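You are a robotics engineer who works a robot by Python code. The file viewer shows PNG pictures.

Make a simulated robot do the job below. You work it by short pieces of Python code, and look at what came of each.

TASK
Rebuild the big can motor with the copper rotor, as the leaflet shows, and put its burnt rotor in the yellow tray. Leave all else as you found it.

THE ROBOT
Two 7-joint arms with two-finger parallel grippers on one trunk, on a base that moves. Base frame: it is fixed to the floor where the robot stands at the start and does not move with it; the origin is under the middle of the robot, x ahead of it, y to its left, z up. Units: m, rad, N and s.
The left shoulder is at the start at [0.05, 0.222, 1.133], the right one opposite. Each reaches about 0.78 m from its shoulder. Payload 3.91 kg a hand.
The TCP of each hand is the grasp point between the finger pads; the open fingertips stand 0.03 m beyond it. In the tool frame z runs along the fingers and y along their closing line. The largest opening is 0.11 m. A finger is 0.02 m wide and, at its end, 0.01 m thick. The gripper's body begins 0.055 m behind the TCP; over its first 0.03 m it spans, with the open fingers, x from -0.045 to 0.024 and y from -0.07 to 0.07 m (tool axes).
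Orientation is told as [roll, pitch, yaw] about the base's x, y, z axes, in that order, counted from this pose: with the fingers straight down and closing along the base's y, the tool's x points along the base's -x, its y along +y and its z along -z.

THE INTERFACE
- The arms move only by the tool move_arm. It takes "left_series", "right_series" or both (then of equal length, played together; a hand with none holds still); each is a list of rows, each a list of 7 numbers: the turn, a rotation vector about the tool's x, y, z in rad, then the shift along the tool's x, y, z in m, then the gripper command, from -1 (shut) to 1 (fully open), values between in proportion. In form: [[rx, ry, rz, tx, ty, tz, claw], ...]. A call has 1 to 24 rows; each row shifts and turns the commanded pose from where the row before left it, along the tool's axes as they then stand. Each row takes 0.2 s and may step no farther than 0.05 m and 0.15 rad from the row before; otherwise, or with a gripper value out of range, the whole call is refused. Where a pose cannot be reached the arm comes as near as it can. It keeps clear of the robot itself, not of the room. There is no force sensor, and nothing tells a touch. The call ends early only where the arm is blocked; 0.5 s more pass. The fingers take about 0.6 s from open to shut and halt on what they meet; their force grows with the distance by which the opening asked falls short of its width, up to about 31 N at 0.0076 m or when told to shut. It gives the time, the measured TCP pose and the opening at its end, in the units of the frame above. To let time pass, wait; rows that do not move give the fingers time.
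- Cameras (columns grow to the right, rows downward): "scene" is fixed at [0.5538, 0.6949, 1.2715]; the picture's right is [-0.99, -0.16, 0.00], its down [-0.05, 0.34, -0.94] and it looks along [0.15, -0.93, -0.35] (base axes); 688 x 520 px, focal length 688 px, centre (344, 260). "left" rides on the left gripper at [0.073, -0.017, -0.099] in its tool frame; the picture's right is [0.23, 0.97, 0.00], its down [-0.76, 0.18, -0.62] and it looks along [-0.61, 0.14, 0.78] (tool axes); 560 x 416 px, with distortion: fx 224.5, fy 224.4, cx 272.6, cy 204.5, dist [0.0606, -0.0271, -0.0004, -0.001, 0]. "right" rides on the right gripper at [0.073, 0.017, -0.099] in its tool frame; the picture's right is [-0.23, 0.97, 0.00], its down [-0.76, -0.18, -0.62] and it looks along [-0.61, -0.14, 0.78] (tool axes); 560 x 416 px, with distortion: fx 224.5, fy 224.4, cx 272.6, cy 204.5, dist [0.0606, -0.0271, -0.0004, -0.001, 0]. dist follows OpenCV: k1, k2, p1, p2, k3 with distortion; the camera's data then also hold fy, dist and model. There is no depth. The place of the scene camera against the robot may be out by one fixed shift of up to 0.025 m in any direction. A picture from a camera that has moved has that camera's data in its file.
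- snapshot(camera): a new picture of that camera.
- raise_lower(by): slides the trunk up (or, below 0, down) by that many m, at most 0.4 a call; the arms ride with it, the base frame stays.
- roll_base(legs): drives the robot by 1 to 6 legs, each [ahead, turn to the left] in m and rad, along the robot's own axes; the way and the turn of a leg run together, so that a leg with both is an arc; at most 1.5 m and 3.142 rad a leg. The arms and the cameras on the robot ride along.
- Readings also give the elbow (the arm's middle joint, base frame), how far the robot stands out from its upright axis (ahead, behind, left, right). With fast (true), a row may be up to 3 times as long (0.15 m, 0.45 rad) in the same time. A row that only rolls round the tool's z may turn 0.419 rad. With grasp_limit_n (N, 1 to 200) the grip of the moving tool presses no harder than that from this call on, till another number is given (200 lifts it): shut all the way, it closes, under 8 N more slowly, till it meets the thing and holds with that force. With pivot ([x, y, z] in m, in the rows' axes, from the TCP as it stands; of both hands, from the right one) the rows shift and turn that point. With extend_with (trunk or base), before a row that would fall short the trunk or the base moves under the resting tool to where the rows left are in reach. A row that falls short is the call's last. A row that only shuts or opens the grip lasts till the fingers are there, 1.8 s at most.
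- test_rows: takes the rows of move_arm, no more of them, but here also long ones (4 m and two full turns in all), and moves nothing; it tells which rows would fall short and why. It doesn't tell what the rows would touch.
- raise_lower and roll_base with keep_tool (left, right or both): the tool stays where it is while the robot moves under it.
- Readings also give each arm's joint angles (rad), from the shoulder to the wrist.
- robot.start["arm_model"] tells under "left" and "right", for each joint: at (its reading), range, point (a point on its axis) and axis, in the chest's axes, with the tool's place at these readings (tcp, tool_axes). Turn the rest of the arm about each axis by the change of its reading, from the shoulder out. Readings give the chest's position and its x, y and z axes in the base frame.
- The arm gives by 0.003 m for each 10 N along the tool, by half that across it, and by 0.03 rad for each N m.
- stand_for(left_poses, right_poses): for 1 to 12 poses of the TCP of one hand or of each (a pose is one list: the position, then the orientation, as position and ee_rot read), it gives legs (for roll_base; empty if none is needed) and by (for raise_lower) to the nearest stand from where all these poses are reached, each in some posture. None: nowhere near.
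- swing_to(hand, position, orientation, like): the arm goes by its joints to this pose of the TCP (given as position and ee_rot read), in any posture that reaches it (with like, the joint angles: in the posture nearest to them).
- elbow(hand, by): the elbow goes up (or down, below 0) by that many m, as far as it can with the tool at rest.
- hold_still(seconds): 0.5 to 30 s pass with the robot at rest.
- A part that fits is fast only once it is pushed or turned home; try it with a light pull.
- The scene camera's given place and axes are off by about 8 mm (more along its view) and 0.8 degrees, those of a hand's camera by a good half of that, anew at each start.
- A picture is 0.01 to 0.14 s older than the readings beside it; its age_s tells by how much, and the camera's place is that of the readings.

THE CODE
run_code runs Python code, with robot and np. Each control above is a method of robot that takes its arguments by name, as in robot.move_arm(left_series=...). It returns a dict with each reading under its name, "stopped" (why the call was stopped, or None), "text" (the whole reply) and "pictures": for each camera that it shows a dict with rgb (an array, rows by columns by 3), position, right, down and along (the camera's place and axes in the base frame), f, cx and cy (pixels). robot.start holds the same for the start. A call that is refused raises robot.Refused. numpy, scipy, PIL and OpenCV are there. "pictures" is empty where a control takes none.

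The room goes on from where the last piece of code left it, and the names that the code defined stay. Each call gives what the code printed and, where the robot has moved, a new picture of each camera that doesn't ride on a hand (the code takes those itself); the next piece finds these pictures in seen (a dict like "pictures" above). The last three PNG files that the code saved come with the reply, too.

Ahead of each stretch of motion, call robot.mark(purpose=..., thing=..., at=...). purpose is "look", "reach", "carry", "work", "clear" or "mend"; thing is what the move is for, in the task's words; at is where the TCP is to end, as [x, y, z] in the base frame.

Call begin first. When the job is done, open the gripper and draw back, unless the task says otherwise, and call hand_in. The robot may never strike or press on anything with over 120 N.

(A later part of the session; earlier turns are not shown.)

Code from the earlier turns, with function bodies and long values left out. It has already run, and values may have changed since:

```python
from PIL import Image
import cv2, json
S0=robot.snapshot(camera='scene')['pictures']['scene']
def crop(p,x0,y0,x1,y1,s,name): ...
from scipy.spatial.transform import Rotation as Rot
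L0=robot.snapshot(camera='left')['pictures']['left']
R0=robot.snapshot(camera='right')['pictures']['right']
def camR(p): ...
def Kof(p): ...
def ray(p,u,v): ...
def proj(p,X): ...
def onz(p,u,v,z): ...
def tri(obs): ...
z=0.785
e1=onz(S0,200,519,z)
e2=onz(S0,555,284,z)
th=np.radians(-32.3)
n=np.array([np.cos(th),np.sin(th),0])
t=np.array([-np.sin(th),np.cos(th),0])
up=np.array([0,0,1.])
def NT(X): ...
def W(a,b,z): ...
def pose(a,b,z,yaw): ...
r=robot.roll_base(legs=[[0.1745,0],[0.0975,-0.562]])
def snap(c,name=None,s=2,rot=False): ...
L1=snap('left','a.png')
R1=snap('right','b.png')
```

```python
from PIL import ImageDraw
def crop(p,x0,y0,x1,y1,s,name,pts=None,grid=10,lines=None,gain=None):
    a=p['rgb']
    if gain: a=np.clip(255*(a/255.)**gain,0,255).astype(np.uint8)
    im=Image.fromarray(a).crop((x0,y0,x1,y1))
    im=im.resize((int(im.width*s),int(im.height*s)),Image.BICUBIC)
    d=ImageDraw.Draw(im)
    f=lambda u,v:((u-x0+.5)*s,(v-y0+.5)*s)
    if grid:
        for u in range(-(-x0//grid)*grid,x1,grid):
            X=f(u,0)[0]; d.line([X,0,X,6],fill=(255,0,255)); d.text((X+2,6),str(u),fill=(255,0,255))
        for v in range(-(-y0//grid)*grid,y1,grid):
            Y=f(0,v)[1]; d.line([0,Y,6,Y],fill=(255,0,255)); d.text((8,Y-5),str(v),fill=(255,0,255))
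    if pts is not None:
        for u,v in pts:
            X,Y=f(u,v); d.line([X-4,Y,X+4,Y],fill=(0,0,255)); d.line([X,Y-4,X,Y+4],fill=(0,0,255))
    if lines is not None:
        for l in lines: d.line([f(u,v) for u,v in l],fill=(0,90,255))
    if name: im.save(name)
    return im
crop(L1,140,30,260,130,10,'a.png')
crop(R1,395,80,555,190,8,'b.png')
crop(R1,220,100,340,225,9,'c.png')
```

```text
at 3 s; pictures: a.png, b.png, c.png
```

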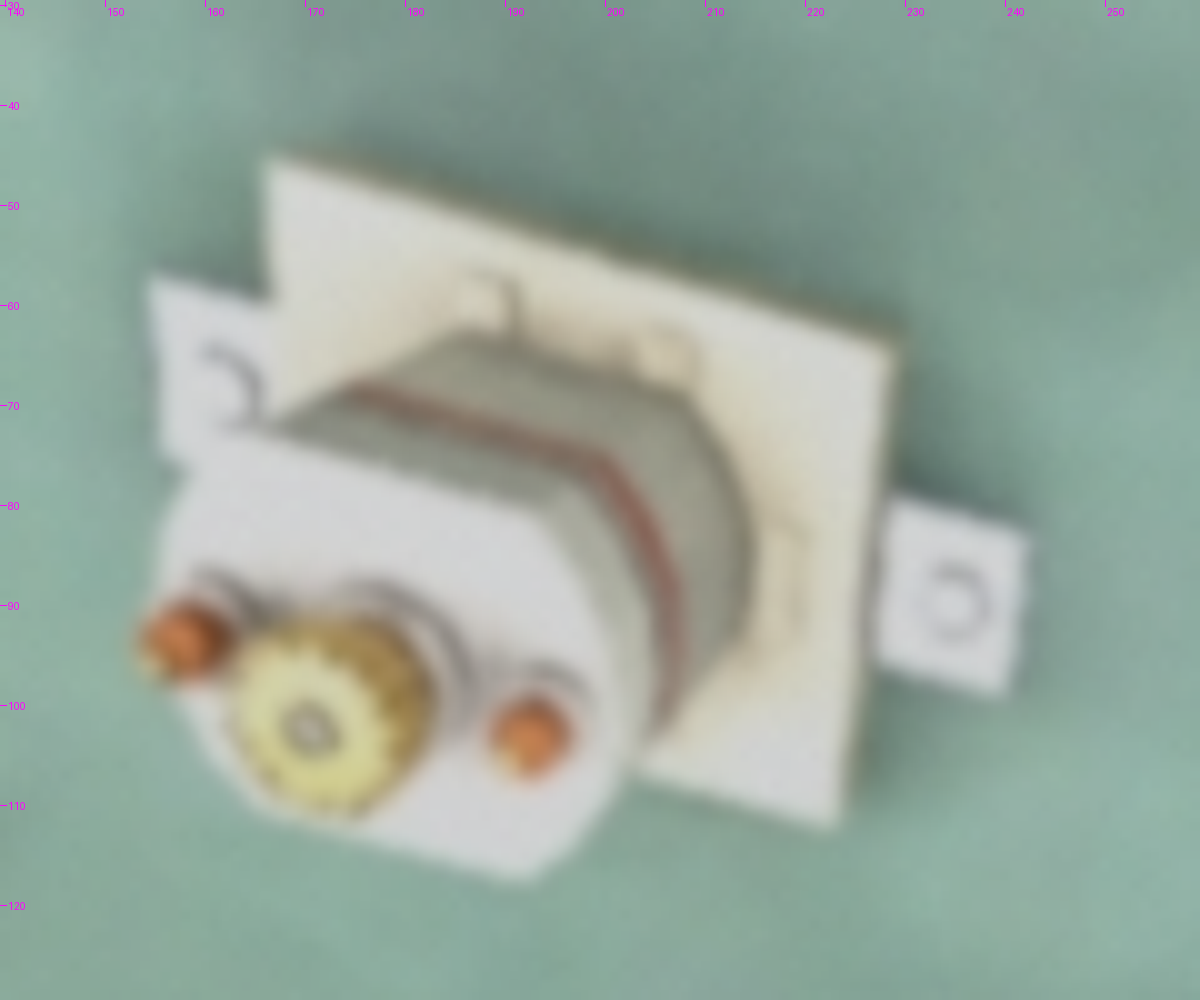

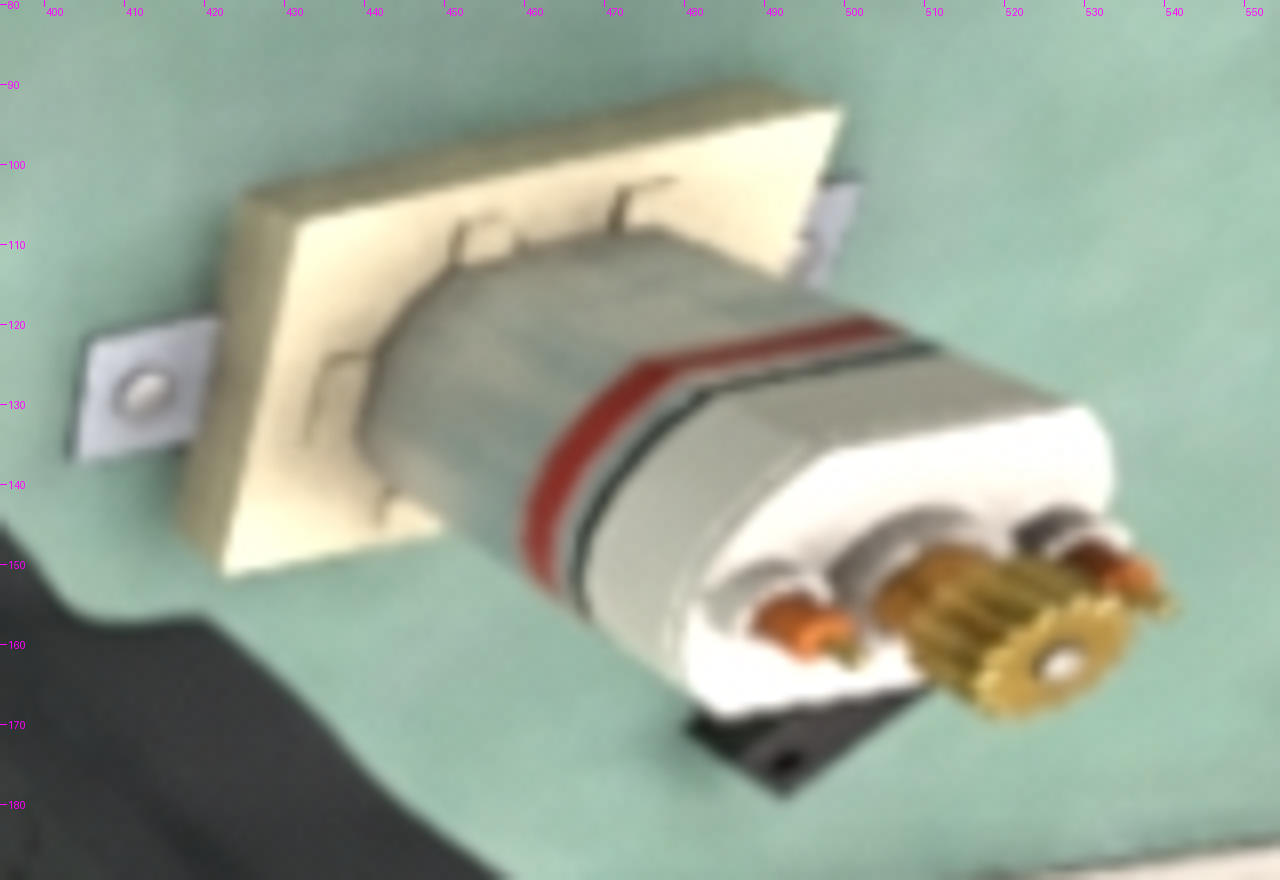

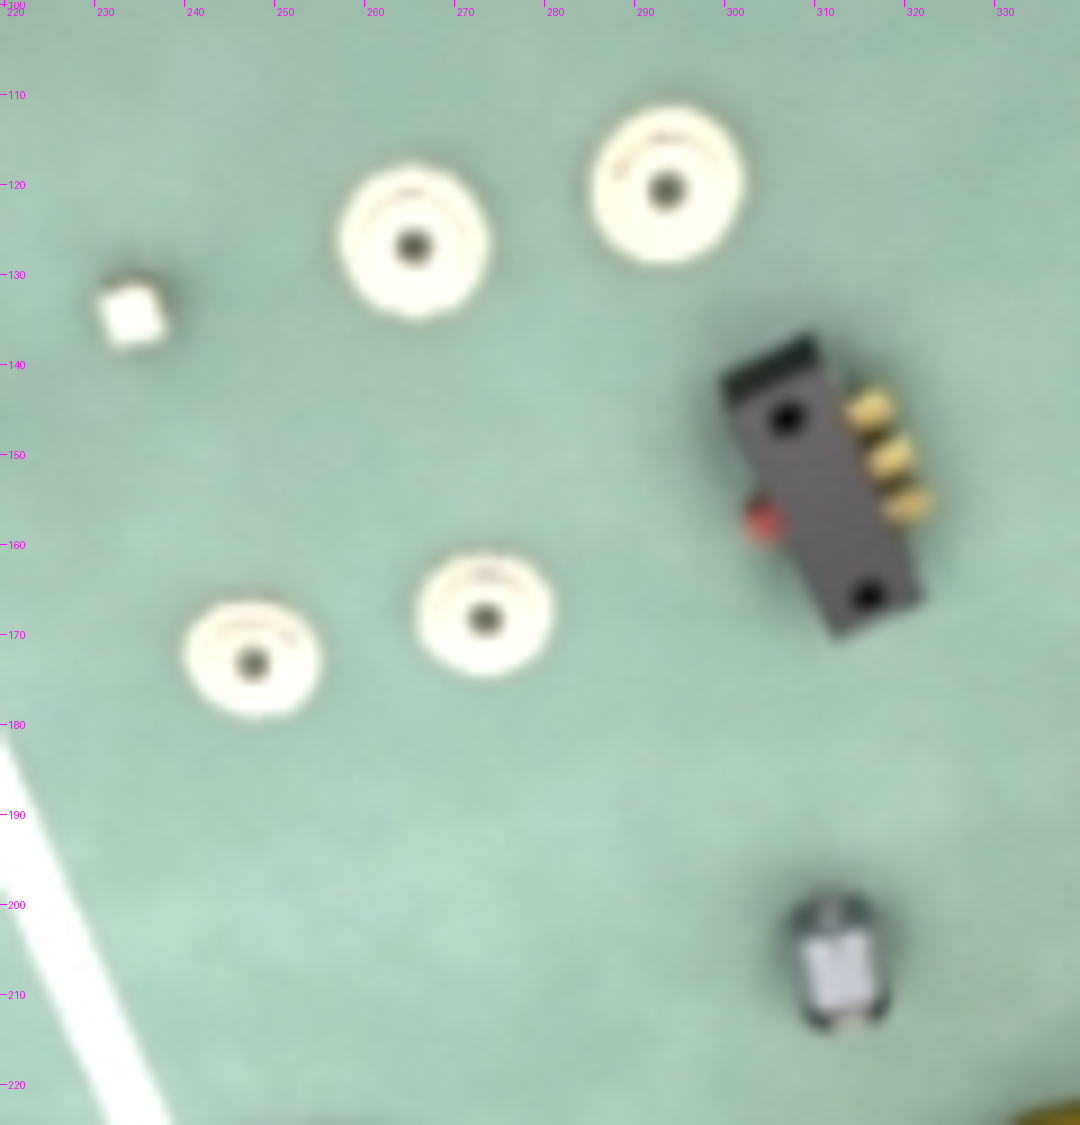

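```python
R0m=np.diag([-1.,1,-1])
def toolR(rpy): return Rot.from_euler('xyz',rpy).as_matrix()@R0m
def rpy_of(Rm): return Rot.from_matrix(Rm@R0m).as_euler('xyz')
# nominal mounts from the start data
MOUNT={}
for h,ps in [('left',[(L1,r)]),('right',[(R1,r)])]:
    p,rd=ps[0]
    Rt=toolR(rd[h+'_ee_rot']); print(h,Rt.T@(p['position']-np.array(rd[h+'_position'])),'\n',Rt.T@camR(p))
    p,rd=(L0 if h=='left' else R0),robot.start
    Rt=toolR(rd[h+'_ee_rot']); print(h,Rt.T@(p['position']-np.array(rd[h+'_position'])),'\n',Rt.T@camR(p))
def toolcam(h,p,rd):
    Rt=toolR(rd[h+'_ee_rot']); return lambda X:proj(p,np.array(rd[h+'_position'])+np.array(X)@Rt.T)
for h,p,nm in [('left',L1,'a.png'),('right',R1,'b.png')]:
    f=toolcam(h,p,r)
    ls=[f([[.01,s*.055,-.03],[.01,s*.055,.03],[-.01,s*.055,.03],[-.01,s*.055,-.03]]) for s in(-1,1)]+[f([[.01,s*.055,.03],[.01,s*.065,.03],[.01,s*.065,0]]) for s in(-1,1)]
    crop(p,60,110,500,300,3.2,nm,lines=ls,grid=20,gain=0.5)
```

```text
left [ 0.0741 -0.0172 -0.0997] 
 [[ 0.229  -0.7616 -0.6062]
 [ 0.9734  0.1798  0.1418]
 [ 0.001  -0.6226  0.7826]]
left [ 0.0734 -0.0177 -0.0993] 
 [[ 0.2283 -0.7616 -0.6065]
 [ 0.9736  0.1773  0.1437]
 [-0.0019 -0.6233  0.782 ]]
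right [ 0.0742  0.0179 -0.0977] 
 [[-0.2266 -0.7618 -0.6068]
 [ 0.974  -0.1771 -0.1414]
 [ 0.0002 -0.6231  0.7822]]
right [ 0.0735  0.0154 -0.0976] 
 [[-0.2286 -0.76   -0.6084]
 [ 0.9735 -0.1799 -0.1411]
 [-0.0022 -0.6245  0.781 ]]
at 3 s; pictures: a.png, b.png
```

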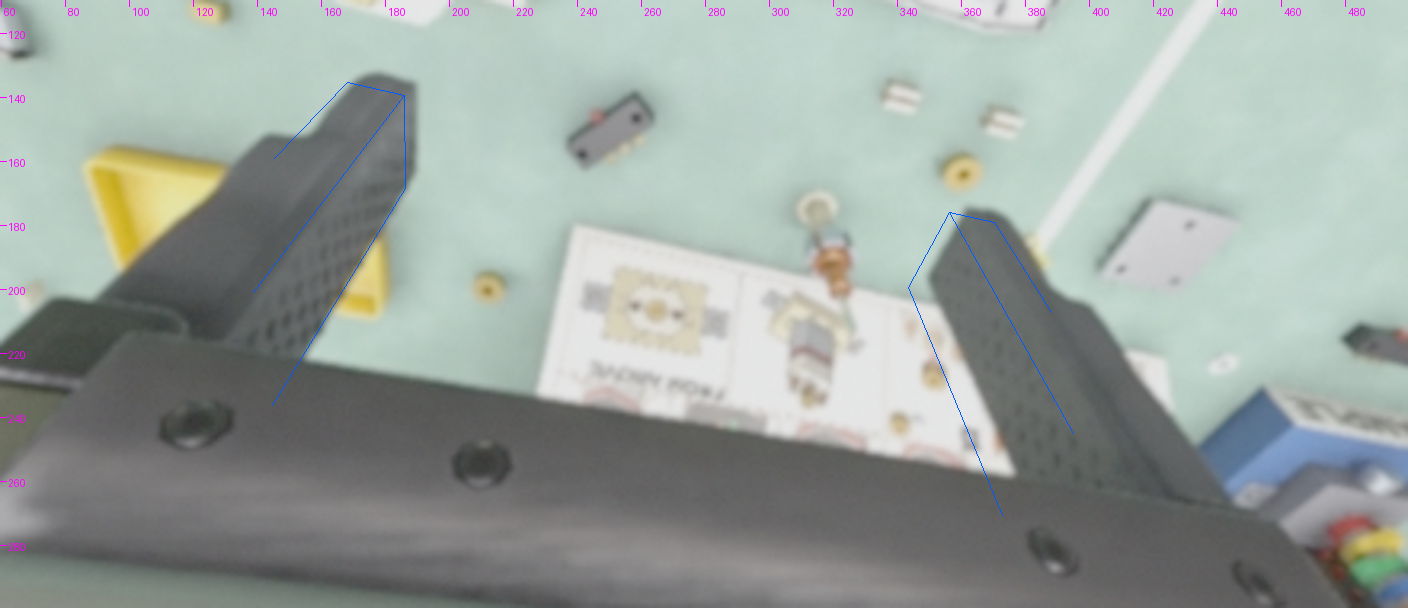

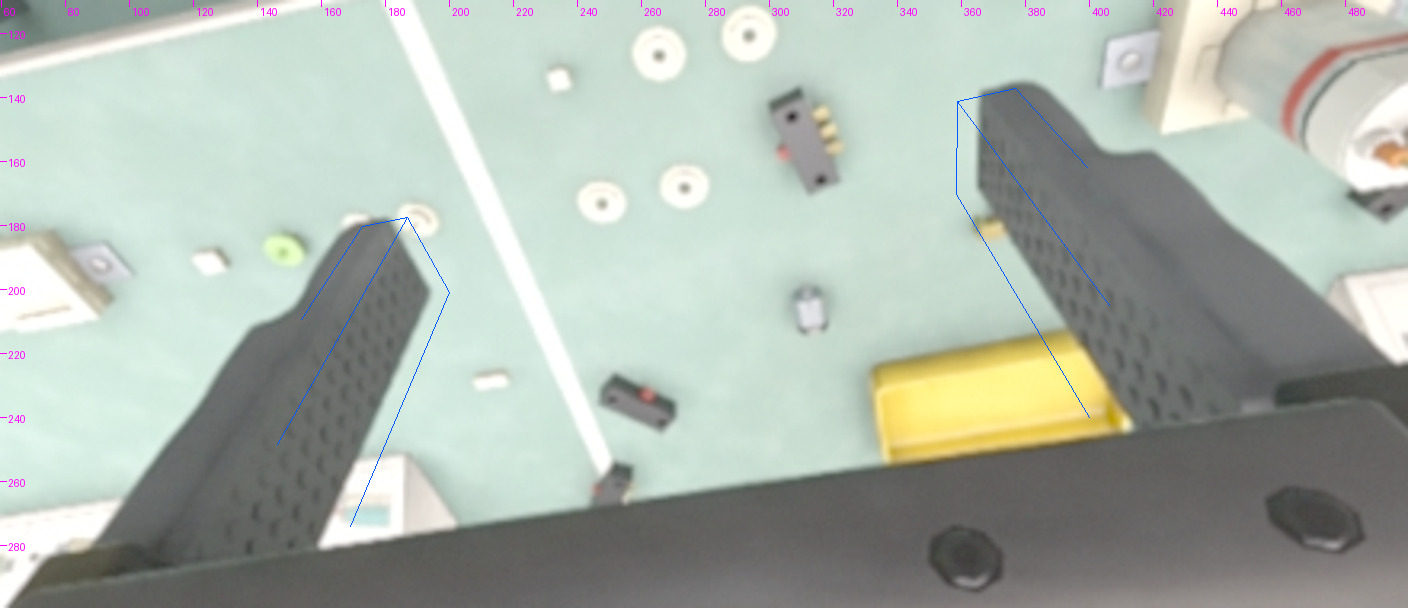

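```python
lib='''
import numpy as np, cv2
from scipy.optimize import least_squares
from scipy.spatial.transform import Rotation as Rot
'''
from scipy.optimize import least_squares
TF=np.array([n,t,up])   # base -> table axes
def orth(M):
    u,s,vt=np.linalg.svd(M); return u@vt
NOM={'left':(np.array([0.073,-0.017,-0.099]),orth(np.array([[0.2285,-0.7612,-0.6070],[0.9735,0.1787,0.1424],[0,-0.6235,0.7818]]))),
     'right':(np.array([0.073,0.017,-0.099]),orth(np.array([[-0.2285,-0.7612,-0.6070],[0.9735,-0.1787,-0.1424],[0,-0.6235,0.7818]])))}
KH=Kof(R0);DH=np.array(R0['dist'],float);KS=Kof(S0)
def pcam(c,hand=True):
    x=c[:,0]/c[:,2];y=c[:,1]/c[:,2]
    if not hand: return np.c_[KS[0,0]*x+KS[0,2],KS[1,1]*y+KS[1,2]]
    r2=x*x+y*y;k=1+DH[0]*r2+DH[1]*r2*r2
    xd=x*k+2*DH[2]*x*y+DH[3]*(r2+2*x*x);yd=y*k+DH[2]*(r2+2*y*y)+2*DH[3]*x*y
    return np.c_[KH[0,0]*xd+KH[0,2],KH[1,1]*yd+KH[1,2]]
VIEWS={}   # name: dict(cam, p0,R0 (tool pose prior in table axes), obs{pt:(u,v)}, pic)
def addview(name,cam,pic,rd=None,obs=None,sp=0.0007,sr=0.0015):
    if cam=='scene': p0=TF@pic['position'];Rr=TF@camR(pic);sp=0.02;sr=0.015
    else:
        Rr=TF@camR(pic)@NOM[cam][1].T; p0=TF@pic['position']-Rr@NOM[cam][0]
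        if rd is not None:
            R2=TF@toolR(rd[cam+'_ee_rot']);p2=TF@np.array(rd[cam+'_position'])
            Rr=orth(Rr+R2);p0=(p0+p2)/2
    VIEWS[name]=dict(cam=cam,p0=p0,R0=Rr,p=p0.copy(),R=Rr.copy(),obs=obs or {},pic=pic,sp=sp,sr=sr,d=np.zeros(6))
MNT={'left':np.zeros(6),'right':np.zeros(6)}
def mount(h,m=None):
    m=MNT[h] if m is None else m
    return NOM[h][0]+NOM[h][1]@m[:3], NOM[h][1]@Rot.from_rotvec(m[3:]).as_matrix()
def campose(v,d=None,m=None):
    d=v['d'] if d is None else d
    p=v['p0']+d[:3];Rr=Rot.from_rotvec(d[3:]).as_matrix()@v['R0']
    if v['cam']=='scene': return p,Rr
    mp,mR=mount(v['cam'],m); return p+Rr@mp,Rr@mR
def P(vn,X):
    v=VIEWS[vn];c,Rr=campose(v);return pcam((np.atleast_2d(X)-c)@Rr,v['cam']!='scene')
def PT(h,X):
    mp,mR=mount(h);return pcam((np.atleast_2d(X)-mp)@mR)
def RAY(vn,u,v_):
    v=VIEWS[vn];c,Rr=campose(v)
    if v['cam']=='scene': x=np.array([(u-KS[0,2])/KS[0,0],(v_-KS[1,2])/KS[1,1],1])
    else:
        q=cv2.undistortPointsIter(np.array([[[u,v_]]],float),KH,DH,None,None,(3,100,1e-9))[0,0];x=np.array([q[0],q[1],1])
    w=Rr@x;return c,w/np.linalg.norm(w)
def ONZ(vn,u,v,z):
    o,d=RAY(vn,u,v);return o+d*(z-o[2])/d[2]
def TRI(obs):
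    A=np.zeros((3,3));b=np.zeros(3)
    for vn,u,v in obs:
        o,d=RAY(vn,u,v);M=np.eye(3)-np.outer(d,d);A+=M;b+=M@o
    X=np.linalg.solve(A,b)
    for it in range(2):
        A=np.zeros((3,3));b=np.zeros(3)
        for vn,u,v in obs:
            o,d=RAY(vn,u,v);w=((688 if VIEWS[vn]['cam']=='scene' else 224)/np.linalg.norm(X-o))**2;M=w*(np.eye(3)-np.outer(d,d));A+=M;b+=M@o
        X=np.linalg.solve(A,b)
    return X,[np.round(P(vn,X)[0]-[u,v],1) for vn,u,v in obs]
FING={'right':[([.01,.055,.03],(365.75,137.6)),([-.01,.055,.03],(365.1,167.9)),([.01,-.055,.03],(180.75,177.3)),([-.01,-.055,.03],(194.2,201.1))],
      'left':[([.01,-.055,.03],(189.5,135.75)),([-.01,-.055,.03],(188.9,165.1)),([.01,.055,.03],(361.4,174.5)),([-.01,.055,.03],(349.5,195.75))]}
PTS={}
SAMEZ=[['JNR','JNL','JFL','JFR'],['BNR','BNL','BFL','BFR'],['d1','d2','d3','d4'],['tLn','tLf','tRn','tRf'],['scL','scR'],['swA','swB']]
def BA(verbose=True):
    vs=[k for k in VIEWS if VIEWS[k]['obs']]
    cnt={}
    for k in vs:
        for q in VIEWS[k]['obs']: cnt.setdefault(q,[]).append(k)
    names=[q for q in cnt if len(cnt[q])>=2]
    for q in names:
        if q not in PTS: PTS[q]=TRI([(k,*VIEWS[k]['obs'][q]) for k in cnt[q]])[0]
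    ix={q:i for i,q in enumerate(names)}
    x0=np.r_[MNT['left'],MNT['right'],np.concatenate([VIEWS[k]['d'] for k in vs]),np.concatenate([PTS[q] for q in names])]
    O={k:([ix[q] for q in VIEWS[k]['obs'] if q in ix],np.array([VIEWS[k]['obs'][q] for q in VIEWS[k]['obs'] if q in ix])) for k in vs}
    def res(x,show=False):
        m={'left':x[:6],'right':x[6:12]};X=x[12+6*len(vs):].reshape(-1,3);out=[]
        for h in m:
            out.append(m[h]/np.array([.003,.003,.006,.006,.006,.006]))
            mp,mR=mount(h,m[h]);e=pcam((np.array([a for a,b in FING[h]])-mp)@mR)-np.array([b for a,b in FING[h]]);out.append(e.ravel()/0.8)
            if show: print(h,m[h],np.round(e.ravel(),1))
        for i,k in enumerate(vs):
            v=VIEWS[k];d=x[12+6*i:18+6*i];out.append(d/np.array([v['sp']]*3+[v['sr']]*3))
            c,Rr=campose(v,d,m.get(v['cam']));e=pcam((X[O[k][0]]-c)@Rr,v['cam']!='scene')-O[k][1];out.append(e.ravel()/0.4)
            if show: print(k,d,'rms',round(float(np.sqrt((e**2).mean())),2),[(names[j],np.round(ee,1)) for j,ee in zip(O[k][0],e) if abs(ee).max()>0.9])
        for g in SAMEZ:
            zz=np.array([X[ix[q],2] for q in g if q in ix])
            if len(zz)>1: out.append((zz-zz.mean())/0.0002)
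        return np.concatenate(out)
    s=least_squares(res,x0,x_scale=1e-3,loss='soft_l1',f_scale=2.0);x=s.x
    MNT['left']=x[:6];MNT['right']=x[6:12]
    for i,k in enumerate(vs):
        v=VIEWS[k];v['d']=x[12+6*i:18+6*i];v['p']=v['p0']+v['d'][:3];v['R']=Rot.from_rotvec(v['d'][3:]).as_matrix()@v['R0']
    for q in names: PTS[q]=x[12+6*len(vs):].reshape(-1,3)[ix[q]]
    if verbose:
        res(x,True)
        for q in names: print(q,PTS[q],len(cnt[q]))
addview('L0','left',L0,robot.start,dict(JNR=(32.6,138.9),JNL=(85.75,168.9),JFL=(72.6,189.5),scL=(91,179.5),scR=(26,141.75),BNL=(29.25,191.4)),sp=.0012,sr=.002)
addview('R0','right',R0,robot.start,dict(d3=(204.5,193.5),swA=(207.5,214.3),swB=(209.7,228.7),cube=(150.3,179.9),JNR=(290.5,228.1),JNL=(329.1,238.1),JFR=(281.7,248.9),scR=(281.9,232.5)),sp=.0012,sr=.002)
addview('L1','left',L1,r,dict(JNR=(166.1,45.2),JNL=(229,64.5),JFL=(223.3,112.5),scR=(161.7,68.3),scL=(234.5,90),shaft=(170.5,102.5),BNL=(193,81),BFL=(192.5,117.7),BFR=(166.3,110.7),tLn=(242.5,83),tLf=(240.3,99.2),tRn=(154.3,57),tRf=(155.7,75.3),swA=(30.5,23),swB=(47.5,57.5),swC=(242.1,157.8),swD=(258.3,146.2)))
addview('R1','right',R1,r,dict(JNR=(431.75,107.25),JNL=(499.9,92.9),JFR=(422.25,151.5),scR=(412.9,128.25),shaft=(527,162.5),BNR=(498.5,136.1),BNL=(529.9,130.1),BFR=(484.75,169.25),tRn=(405.75,122.25),tRf=(404,137.25),tLn=(502.25,102.4),d4=(265.5,126.8),d3=(293.6,120.6),d2=(247.6,173.2),d1=(273.5,168.3),swA=(306.9,145.9),swB=(316.1,165.7),cube=(234.3,134.6),swC=(492.9,174.7)))
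addview('S','scene',S0,None,dict(JNR=(419.8,321.7),JNL=(388.2,339.8),JFL=(354.8,326.7),shaft=(390,257.1),scL=(366,344.8),d1=(467.5,281.2),d2=(480.3,274.5),d3=(489,299.3),d4=(501.2,292),cube=(514.2,282),BNL=(393.5,281.3),swC=(301.7,323.7),swD=(304.3,334.9)))
BA()
```

```text
left [-0.0029  0.0008  0.0011 -0.0004  0.0008 -0.0055] [-0.  -0.6  0.5 -0.1  0.6 -0.8 -1.1  1.7]
right [ 0.0002 -0.0031  0.0101 -0.0036  0.0036 -0.0006] [ 0.1 -0.4 -0.4  0.9 -0.3 -0.6  0.7  0.6]
L0 [-0.      0.0006 -0.0004  0.0008  0.0004  0.0006] rms 0.3 []
R0 [-0.0001 -0.0003  0.0008  0.0005 -0.0003 -0.001 ] rms 0.62 [('JNR', array([2.2, 0.8]))]
L1 [ 0.0004 -0.0003  0.0004 -0.0008 -0.      0.0003] rms 0.22 []
R1 [-0.0004  0.0002 -0.0006 -0.0001  0.0001  0.0008] rms 0.14 []
S [-0.0123 -0.0115  0.0055 -0.0006  0.0113 -0.0051] rms 0.19 []
JNR [0.6191 0.0726 0.8152] 5
JNL [0.619  0.1532 0.8152] 5
JFL [0.6833 0.1525 0.8152] 3
scL [0.651  0.1645 0.8012] 3
scR [0.65   0.0607 0.8012] 4
BNL [0.6309 0.1285 0.8973] 4
d3 [ 0.601  -0.1071  0.7995] 3
swA [ 0.6375 -0.0931  0.8125] 3
swB [ 0.6741 -0.0829  0.8125] 3
cube [ 0.601  -0.1969  0.8033] 3
JFR [0.6833 0.0733 0.8152] 2
shaft [0.6508 0.113  0.9245] 3
BFR [0.6714 0.0985 0.8974] 2
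tLn [0.6396 0.174  0.7998] 2
tRn [0.6394 0.0506 0.7998] 2
tRf [0.6622 0.0511 0.7998] 2
swC [0.7542 0.1934 0.8115] 3
swD [0.7257 0.2172 0.8113] 2
d4 [ 0.6008 -0.1491  0.7995] 2
d2 [ 0.671  -0.1972  0.7994] 2
d1 [ 0.6711 -0.1521  0.7995] 2
at 3 s; pictures: none, as the robot has not moved
```

```python
print('termR',TRI([('L1',154.8,96),('R1',501,161.4),('S',397,259)]))
print('termL',TRI([('L1',190.5,105),('R1',539.75,154.9),('S',382.3,265.3)]))
def circ(c,r,z,k=40): a=np.linspace(0,2*np.pi,k);return np.c_[c[0]+r*np.cos(a),c[1]+r*np.sin(a),np.full(k,z)]
ax=np.array([0.6509,0.113])
ls=[circ(ax,.009,.9245),circ(ax,.009,.9125),circ(ax,.006,.903),circ(ax,.009,.903),circ(ax,.009,.8973),circ(ax,.025,.8973),circ(ax,.025,.878),circ(ax,.025,.875)]
crop(R1,455,110,555,180,12,'a.png',lines=[P('R1',l) for l in ls])
crop(S0,200,275,250,380,11,'b.png')
# leaflet rectified
src=np.float32([[208,144],[277,322],[10,438]])
A=ONZ('S',276.5,322,0.797);B=ONZ('S',10,437,0.797);print(A,B)
o,d=RAY('S',208,144);C=o+d*(A[1]-o[1])/d[1];print(C)
ex=(A-B);ex/=np.linalg.norm(ex);ey=(A-C);H=np.linalg.norm(ey);ey/=H
Wd=np.linalg.norm(A-B);k=3600
uu,vv=np.meshgrid(np.arange(int(Wd*k))/k,np.arange(int(H*k))/k)
X=(C-ex*Wd)+uu[...,None]*ex+vv[...,None]*ey
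q=P('S',X.reshape(-1,3)).reshape(*uu.shape,2).astype(np.float32)
Image.fromarray(cv2.remap(S0['rgb'],q[...,0],q[...,1],cv2.INTER_CUBIC)).save('c.png')
```

```text
termR (array([0.6509, 0.0948, 0.9164]), [array([ 0.2, -0.2]), array([-0. ,  0.6]), array([0.1, 0.1])])
termL (array([0.6504, 0.1311, 0.9168]), [array([-0.1,  0.1]), array([0.3, 0.1]), array([0.1, 0.2])])
[0.8098 0.1944 0.797 ] [0.8187 0.6138 0.797 ]
[0.956  0.1944 1.0613]
at 3 s; pictures: a.png, b.png, c.png
```

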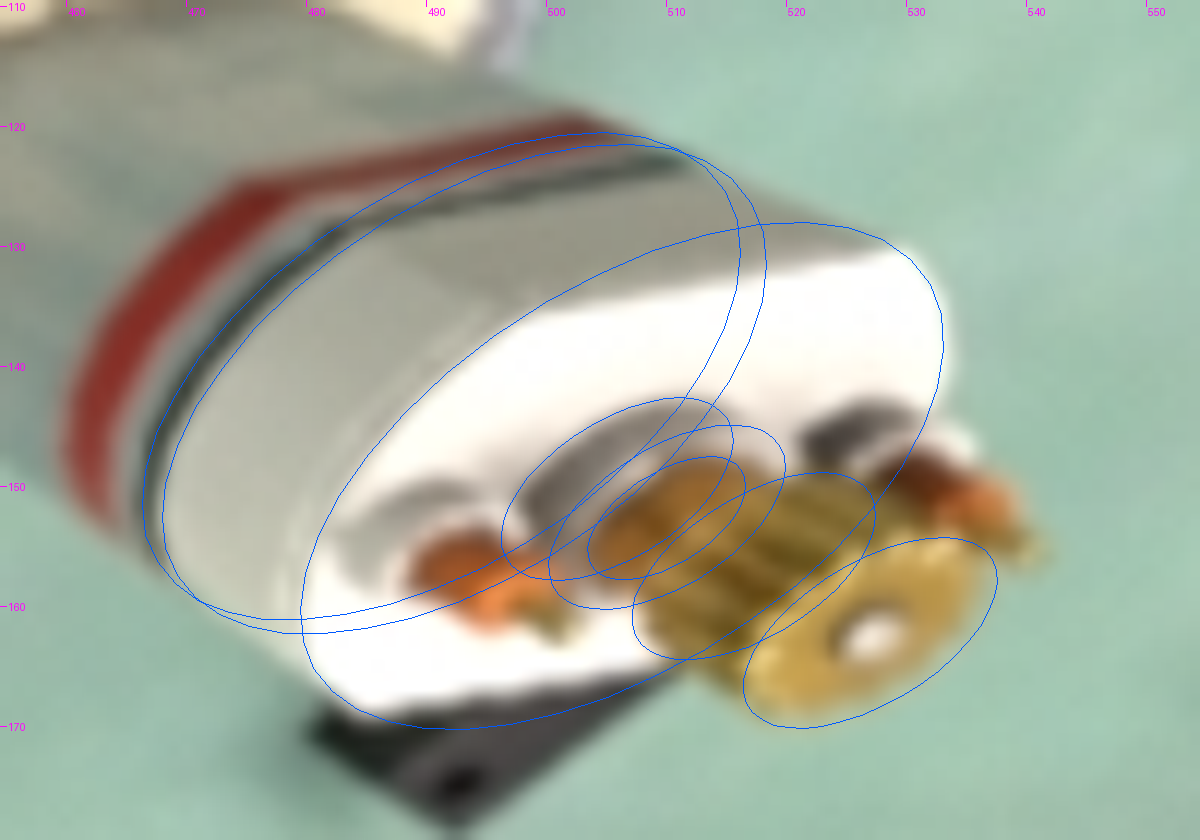

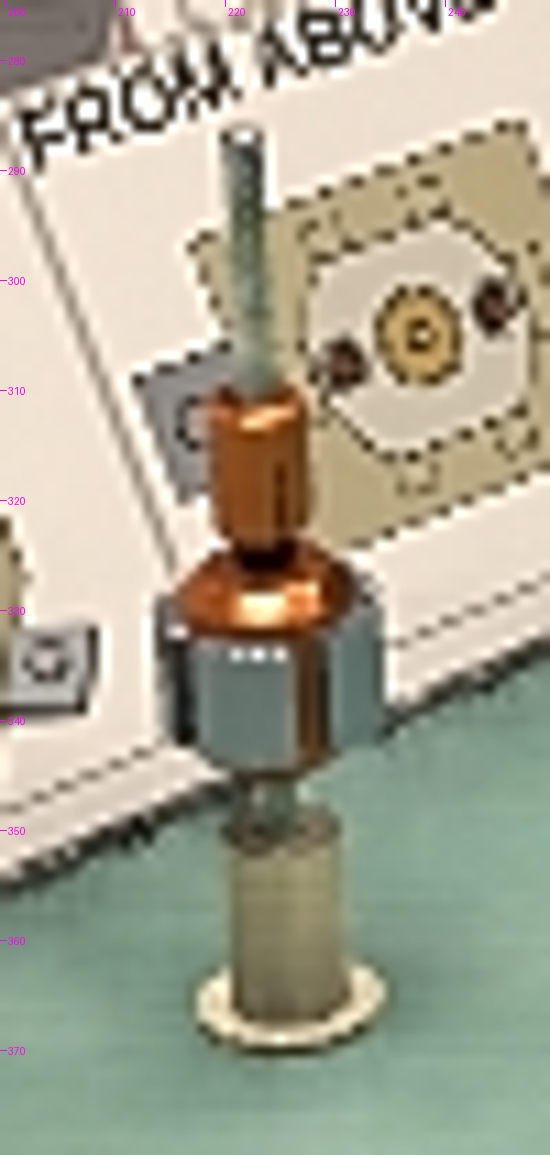

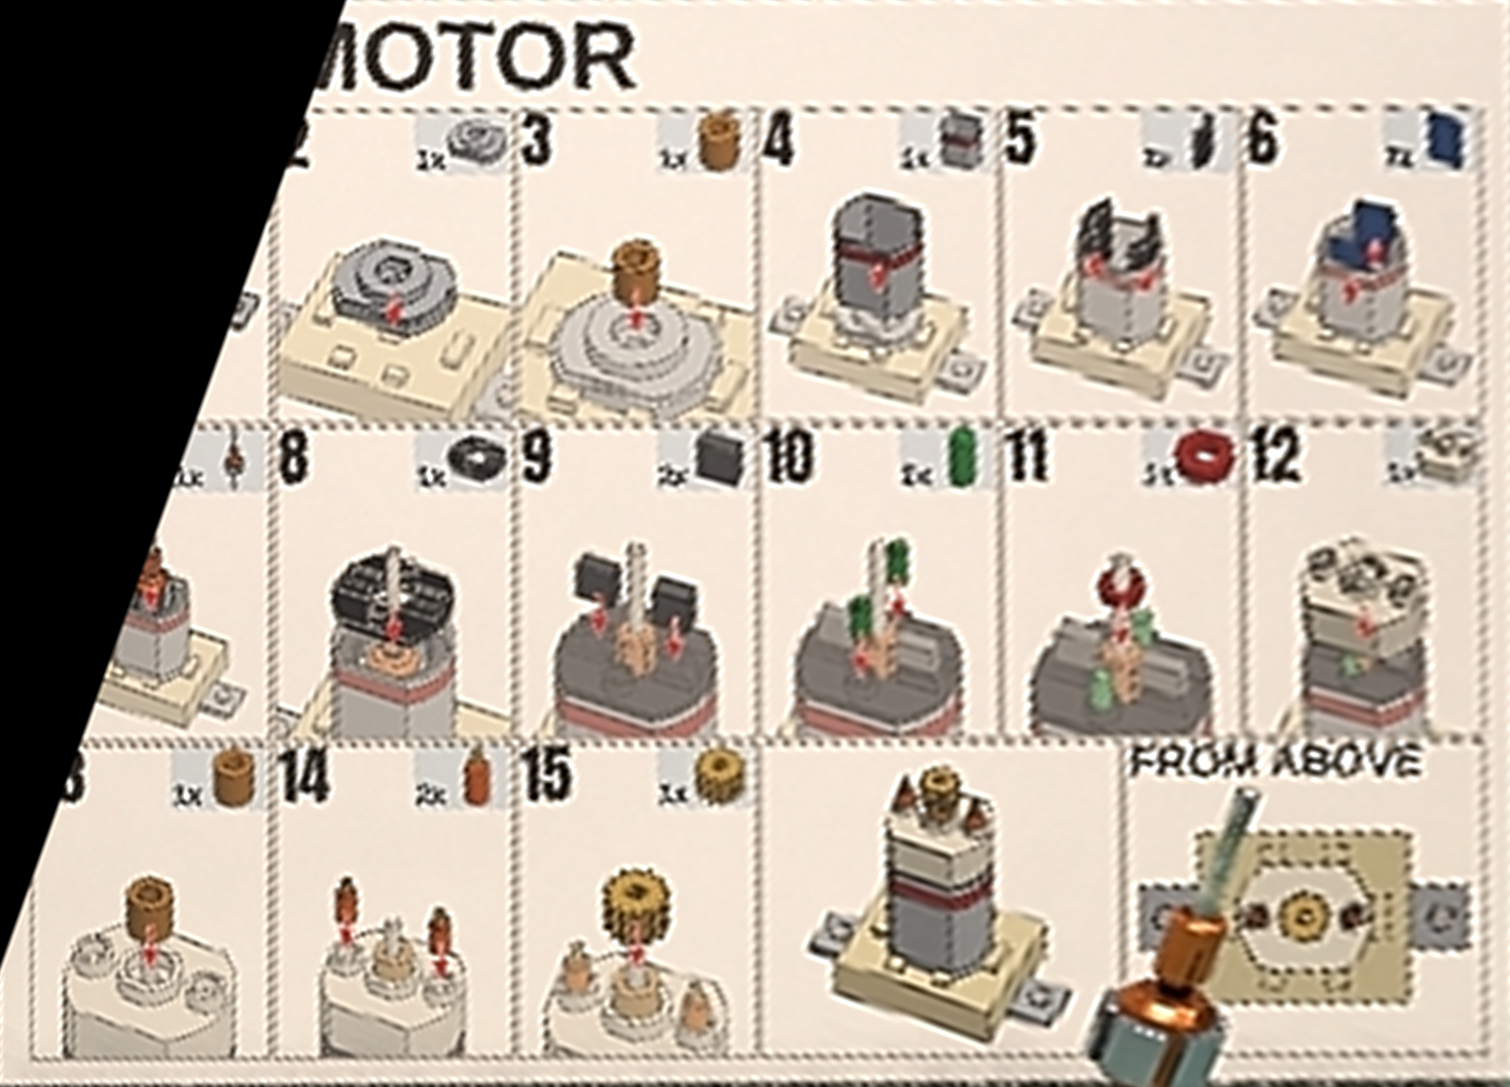

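```python
from scipy.spatial.transform import Slerp
def RT(yaw,pitch=0.,roll=0.): return Rot.from_euler('xyz',[roll,pitch,yaw]).as_matrix()@R0m   # tool axes in table axes
CMD={'left':[VIEWS['L1']['p'].copy(),VIEWS['L1']['R'].copy(),0.11],'right':[VIEWS['R1']['p'].copy(),VIEWS['R1']['R'].copy(),0.11]}
LAST={'rd':r}
def claw(w): return float(np.clip(2*w/0.11-1,-1,1))
def seg(a,b,N,ease=True):
    out=[];rv=Rot.from_matrix(a[1].T@b[1]).as_rotvec()
    for i in range(1,N+1):
        s=i/N
        if ease: s=0.5*s+0.5*(3*s*s-2*s**3)
        out.append([a[0]+s*(np.array(b[0])-a[0]),a[1]@Rot.from_rotvec(s*rv).as_matrix(),a[2]+s*(b[2]-a[2])])
    return out
def rows_of(h,poses):
    p,Rr,w=CMD[h];rows=[]
    for q,Rq,wq in poses:
        rows.append([float(x) for x in np.r_[Rot.from_matrix(Rr.T@Rq).as_rotvec(),Rr.T@(q-p),claw(wq)]]);p,Rr=q,Rq
    return rows
def meas(h,rd=None):
    rd=rd or LAST['rd'];return TF@np.array(rd[h+'_position']),TF@toolR(rd[h+'_ee_rot']),rd[h+'_opening']
def report(h):
    p,Rr,w=meas(h);print(h,'cmd',CMD[h][0],'meas-cmd mm',np.round((p-CMD[h][0])*1e3,1),'rot mrad',np.round(Rot.from_matrix(Rr@CMD[h][1].T).as_rotvec()*1e3,1),'open',w,'j',LAST['rd'][h+'_joint angles'],'chest z',LAST['rd']['chest position'][2])
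def go(right=None,left=None,test=False,**kw):
    a={}
    if right is not None and left is not None:
        N=max(len(right),len(left));right=right+[right[-1]]*(N-len(right));left=left+[left[-1]]*(N-len(left))
    if right is not None: a['right_series']=rows_of('right',right)
    if left is not None: a['left_series']=rows_of('left',left)
    if test: print(robot.test_rows(**a)['text']);return
    rd=robot.move_arm(**a,**kw);LAST['rd']=rd
    for h,s in(('right',right),('left',left)):
        if s is not None: CMD[h]=[np.array(s[-1][0],float),s[-1][1].copy(),s[-1][2]];report(h)
    if rd['stopped']: print('STOPPED',rd['stopped'],rd['text'])
    return rd
def mark(purpose,thing,p): robot.mark(purpose=purpose,thing=thing,at=[round(float(x),4) for x in TF.T@np.array(p)])
def look(h,name):
    p=snap(h);addview(name,h,p,LAST['rd']);VIEWS[name]['cmd']=[CMD[h][0].copy(),CMD[h][1].copy(),CMD[h][2]];VIEWS[name]['rd']=LAST['rd'];return p
RY=RT(-np.pi/2)
pr=seg(CMD['right'],[np.array([0.651,0.113,0.985]),RY,0.036],15)
pl=seg(CMD['left'],[np.array([0.71,0.345,1.03]),RT(0),0.06],8);pl+=[pl[-1]]*7
go(pr,pl,test=True)
```

```text
right hand would fall short: row 10, 11, 12, 13, 14, 15 (row 10: joint 1, 2 at its end (1 is at the shoulder); short by 0.013 m and 0.07 rad; another posture of the arm reaches the last pose; with extend_with the robot looks for a place from which the rows are in reach)
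at 3 s; pictures: scene
```

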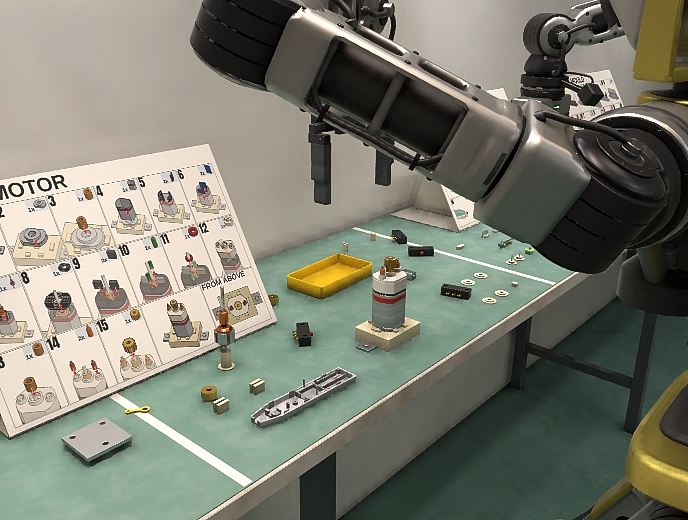

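```python
AM=robot.start['arm_model']
def fk(h,q,rd=None,full=False):
    rd=rd or LAST['rd'];m=AM[h];Rr=np.eye(3);p=np.zeros(3);pts=[]
    for i in range(7):
        a=np.array(m['axis'][i]);a/=np.linalg.norm(a);c=np.array(m['point'][i]);pts.append(Rr@c+p)
        Ri=Rot.from_rotvec(a*(q[i]-m['at'][i])).as_matrix();p=Rr@(c-Ri@c)+p;Rr=Rr@Ri
    C=TF@orth(np.array(rd['chest axes']).T);c0=TF@np.array(rd['chest position'])
    out=(c0+C@(Rr@np.array(m['tcp'])+p),C@Rr@orth(np.array(m['tool_axes']).T))
    return out+([c0+C@x for x in pts],) if full else out
print(fk('right',r['right_joint angles'])[0],CMD['right'][0],fk('left',r['left_joint angles'])[0],CMD['left'][0], TF@np.array(r['chest position']))
def ik(h,p,Rr,q0,w=0.003):
    lo,hi=np.array(AM[h]['range']).T
    def f(q):
        a,b=fk(h,q);return np.r_[a-p,0.3*Rot.from_matrix(b@Rr.T).as_rotvec(),w*(q-q0)]
    s=least_squares(f,np.clip(q0,lo+.01,hi-.01),bounds=(lo,hi));return s.x,np.linalg.norm(s.fun[:6]),np.minimum(s.x-lo,hi-s.x).min()
rng=np.random.default_rng(0);lo,hi=np.array(AM['right']['range']).T
sol=[]
for i in range(60):
    q,e,mg=ik('right',np.array([.651,.113,.985]),RY,rng.uniform(lo,hi),w=0.0003)
    if e<1e-3: sol.append((mg,q,fk('right',q,full=True)[2][3]))
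for mg,q,el in sorted(sol,key=lambda x:-x[0])[:25]: print(round(mg,2),np.round(q,2),el)
```

```text
[ 0.5551 -0.13    1.0446] [ 0.5553 -0.1299  1.043 ] [0.6303 0.2218 1.0814] [0.6301 0.2218 1.0805] [0.2386 0.1201 1.1333]
0.66 [ 1.96  0.26 -1.89  1.68 -1.21  1.33 -0.24] [ 0.5659 -0.1556  1.2376]
0.64 [ 1.98  0.25 -1.93  1.68 -1.19  1.3  -0.25] [ 0.5636 -0.1531  1.2446]
0.6 [ 1.88  0.28 -1.8   1.68 -1.29  1.4  -0.22] [ 0.5715 -0.1612  1.2177]
0.59 [ 1.87  0.28 -1.78  1.68 -1.3   1.42 -0.21] [ 0.5724 -0.162   1.2139]
0.37 [ 1.64  0.3  -1.51  1.68 -1.5   1.64 -0.17] [ 0.5821 -0.1665  1.1535]
0.36 [ 1.63  0.3  -1.51  1.68 -1.5   1.64 -0.17] [ 0.5821 -0.1665  1.1528]
0.29 [ 1.56  0.29 -1.42  1.68 -1.57  1.72 -0.17] [ 0.5833 -0.1643  1.132 ]
0.19 [ 2.13  0.18 -2.11  1.68  2.13 -1.15  2.81] [ 0.548  -0.1344  1.2822]
0.19 [ 2.34  0.01 -2.38  1.68 -0.67  0.95 -0.54] [ 0.5152 -0.0888  1.3304]
0.13 [ 2.03  0.23 -1.98  1.68  2.01 -1.25  2.87] [ 0.5591 -0.148   1.2571]
0.13 [ 2.38 -0.03 -2.43  1.68  2.57 -0.91  2.53] [ 0.5065 -0.0757  1.3387]
0.12 [ 2.    0.25 -1.94  1.68  1.97 -1.29  2.88] [ 0.5625 -0.1519  1.2477]
0.05 [ 1.79  0.3  -1.7   1.68  1.78 -1.49  2.95] [ 0.5764 -0.1651  1.1953]
0.04 [ 1.69  0.3  -1.58  1.68  1.69 -1.59  2.96] [ 0.5807 -0.1668  1.1677]
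0.03 [ 1.53  0.29 -1.38  1.68  1.55 -1.75  2.97] [ 0.5834 -0.1629  1.124 ]
0.0 [ 1.28  0.21 -1.09  1.68 -1.83  2.01 -0.21] [ 0.5777 -0.1407  1.0584]
0.0 [ 1.28  0.2  -1.09  1.68  1.31 -2.01  2.93] [ 0.5777 -0.1406  1.0583]
0.0 [ 1.28  0.2  -1.09  1.68  1.31 -2.01  2.93] [ 0.5777 -0.1405  1.0581]
0.0 [ 1.28  0.2  -1.09  1.68 -1.83  2.01 -0.21] [ 0.5776 -0.1405  1.058 ]
0.0 [ 1.28  0.2  -1.09  1.68  1.31 -2.01  2.93] [ 0.5777 -0.1404  1.058 ]
0.0 [ 2.47 -0.15 -2.57  1.68 -0.32  0.84 -0.79] [ 0.4852 -0.0428  1.3526]
0.0 [ 1.28  0.2  -1.09  1.68  1.31 -2.01  2.93] [ 0.5777 -0.1404  1.058 ]
0.0 [ 2.47 -0.15 -2.57  1.68 -0.32  0.84 -0.79] [ 0.4852 -0.0428  1.3526]
at 3 s; pictures: none, as the robot has not moved
```

```python
q0=np.array(r['right_joint angles'])
tgt=np.array([.651,.085,1.02])
q1,e,mg=ik('right',tgt,RY,np.array([1.9,.3,-1.8,1.68,-1.29,1.4,-.22]),w=0.001);print(q1,e,mg)
for s in np.linspace(0,1,11):
    a,b,pts=fk('right',q0+s*(q1-q0),full=True);print(round(s,1),a,'tip',a+0.03*b[:,2],'elbow',pts[3])
go(left=seg(CMD['left'],[np.array([0.71,0.345,1.03]),RT(0),0.06],6),test=True)
```

```text
[ 1.9459  0.3717 -1.7717  1.7219 -1.2329  1.4646 -0.2605] 5.40080886216134e-07 0.5425522326101697
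0.0 [ 0.5551 -0.13    1.0446] tip [ 0.5551 -0.1299  1.0146] elbow [ 0.3646 -0.3371  1.3009]
0.1 [ 0.5663 -0.1682  1.0515] tip [ 0.5684 -0.164   1.0219] elbow [ 0.3241 -0.3682  1.2626]
0.2 [ 0.575  -0.188   1.0451] tip [ 0.5785 -0.1792  1.0166] elbow [ 0.3039 -0.3889  1.2117]
0.3 [ 0.5874 -0.1849  1.0311] tip [ 0.5914 -0.1716  1.0045] elbow [ 0.3073 -0.3983  1.1577]
0.4 [ 0.6044 -0.1587  1.0176] tip [ 0.6077 -0.1417  0.9931] elbow [ 0.3335 -0.3959  1.1108]
0.5 [ 0.6221 -0.1138  1.0104] tip [ 0.6233 -0.0944  0.9875] elbow [ 0.3773 -0.3821  1.0797]
0.6 [ 0.6347 -0.058   1.0105] tip [ 0.633  -0.0382  0.9881] elbow [ 0.4307 -0.3577  1.0705]
0.7 [ 0.6392 -0.0013  1.0142] tip [0.6349 0.0167 0.9906] elbow [ 0.4839 -0.3243  1.0851]
0.8 [0.6383 0.0461 1.0167] tip [0.6329 0.0599 0.9906] elbow [ 0.5276 -0.2835  1.1213]
0.9 [0.6394 0.0763 1.0167] tip [0.6354 0.0839 0.9879] elbow [ 0.5542 -0.2372  1.1736]
1.0 [0.651 0.085 1.02 ] tip [0.651 0.085 0.99 ] elbow [ 0.5589 -0.1875  1.234 ]
every row is in reach
at 3 s; pictures: scene
```

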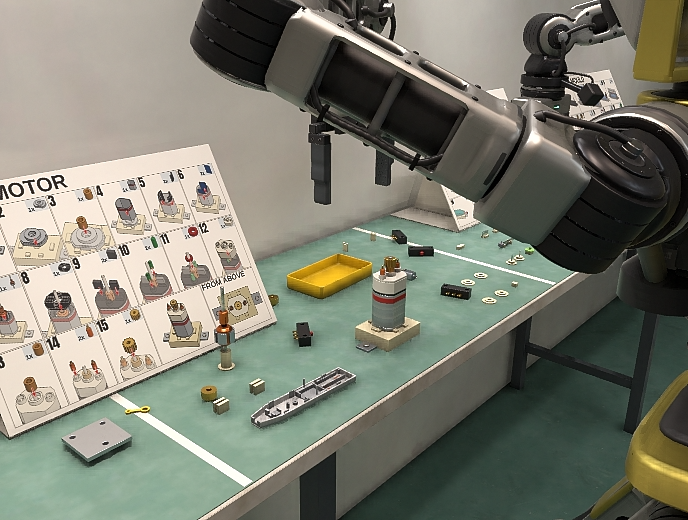

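```python
mark('reach','copper rotor',[0.71,0.345,1.03])
go(left=seg(CMD['left'],[np.array([0.71,0.345,1.03]),RT(0),0.04],6))
L2=look('left','L2')
tgt=np.array([.651,.095,1.015])
q1,e,mg=ik('right',tgt,RY,q1,w=0.001)
mark('reach','pinion of the big can motor',tgt)
rd=robot.swing_to(hand='right',position=[float(x) for x in TF.T@tgt],orientation=[float(x) for x in rpy_of(TF.T@RY)],like=[float(x) for x in q1]);LAST['rd']=rd
print(rd['text'])
CMD['right']=[tgt,RY.copy(),0.11];report('right');report('left')
R2=look('right','R2')
crop(R2,0,0,560,300,2.5,'a.png',grid=20);crop(L2,0,0,560,300,2.5,'b.png',grid=20)
```

```text
left cmd [0.71  0.345 1.03 ] meas-cmd mm [ 0.7 -1.5 -1. ] rot mrad [-0.  -2.  -2.3] open 0.0399 j [1.972, 0.764, -1.852, 1.621, -1.286, 1.56, -2.342] chest z 1.1328
t: 11.6
left_position: [0.7842, -0.0895, 1.029]
left_ee_rot: [0.0, -0.004, -0.566]
left_opening: 0.0399
left_joint angles: [1.974, 0.764, -1.852, 1.623, -1.286, 1.56, -2.34]
left_elbow: [0.7086, 0.1916, 1.2172]
right_position: [0.6011, -0.2687, 1.0136]
right_ee_rot: [-0.001, 0.003, -2.138]
right_opening: 0.11
right_joint angles: [1.908, 0.347, -1.737, 1.705, -1.26, 1.482, -0.237]
right_elbow: [0.3801, -0.458, 1.2212]
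trunk travel left (down, up): [-0.375, 0.107]
robot x, y, heading: [0.267, -0.0258, -0.549]
stands out: [0.522, 0.293, 0.484, 0.364]
chest position: [0.2664, -0.0277, 1.133]
chest axes: [[0.8523, -0.5231, 0.0], [0.5231, 0.8523, -0.0001], [0.0, 0.0001, 1.0]]
right cmd [0.651 0.095 1.015] meas-cmd mm [ 0.7 -0.9 -1.4] rot mrad [ 3.   1.  -3.5] open 0.11 j [1.908, 0.347, -1.737, 1.705, -1.26, 1.482, -0.237] chest z 1.133
left cmd [0.71  0.345 1.03 ] meas-cmd mm [ 0.7 -1.6 -1. ] rot mrad [-0.  -4.  -2.3] open 0.0399 j [1.974, 0.764, -1.852, 1.623, -1.286, 1.56, -2.34] chest z 1.133
at 12 s; pictures: scene, a.png, b.png
```

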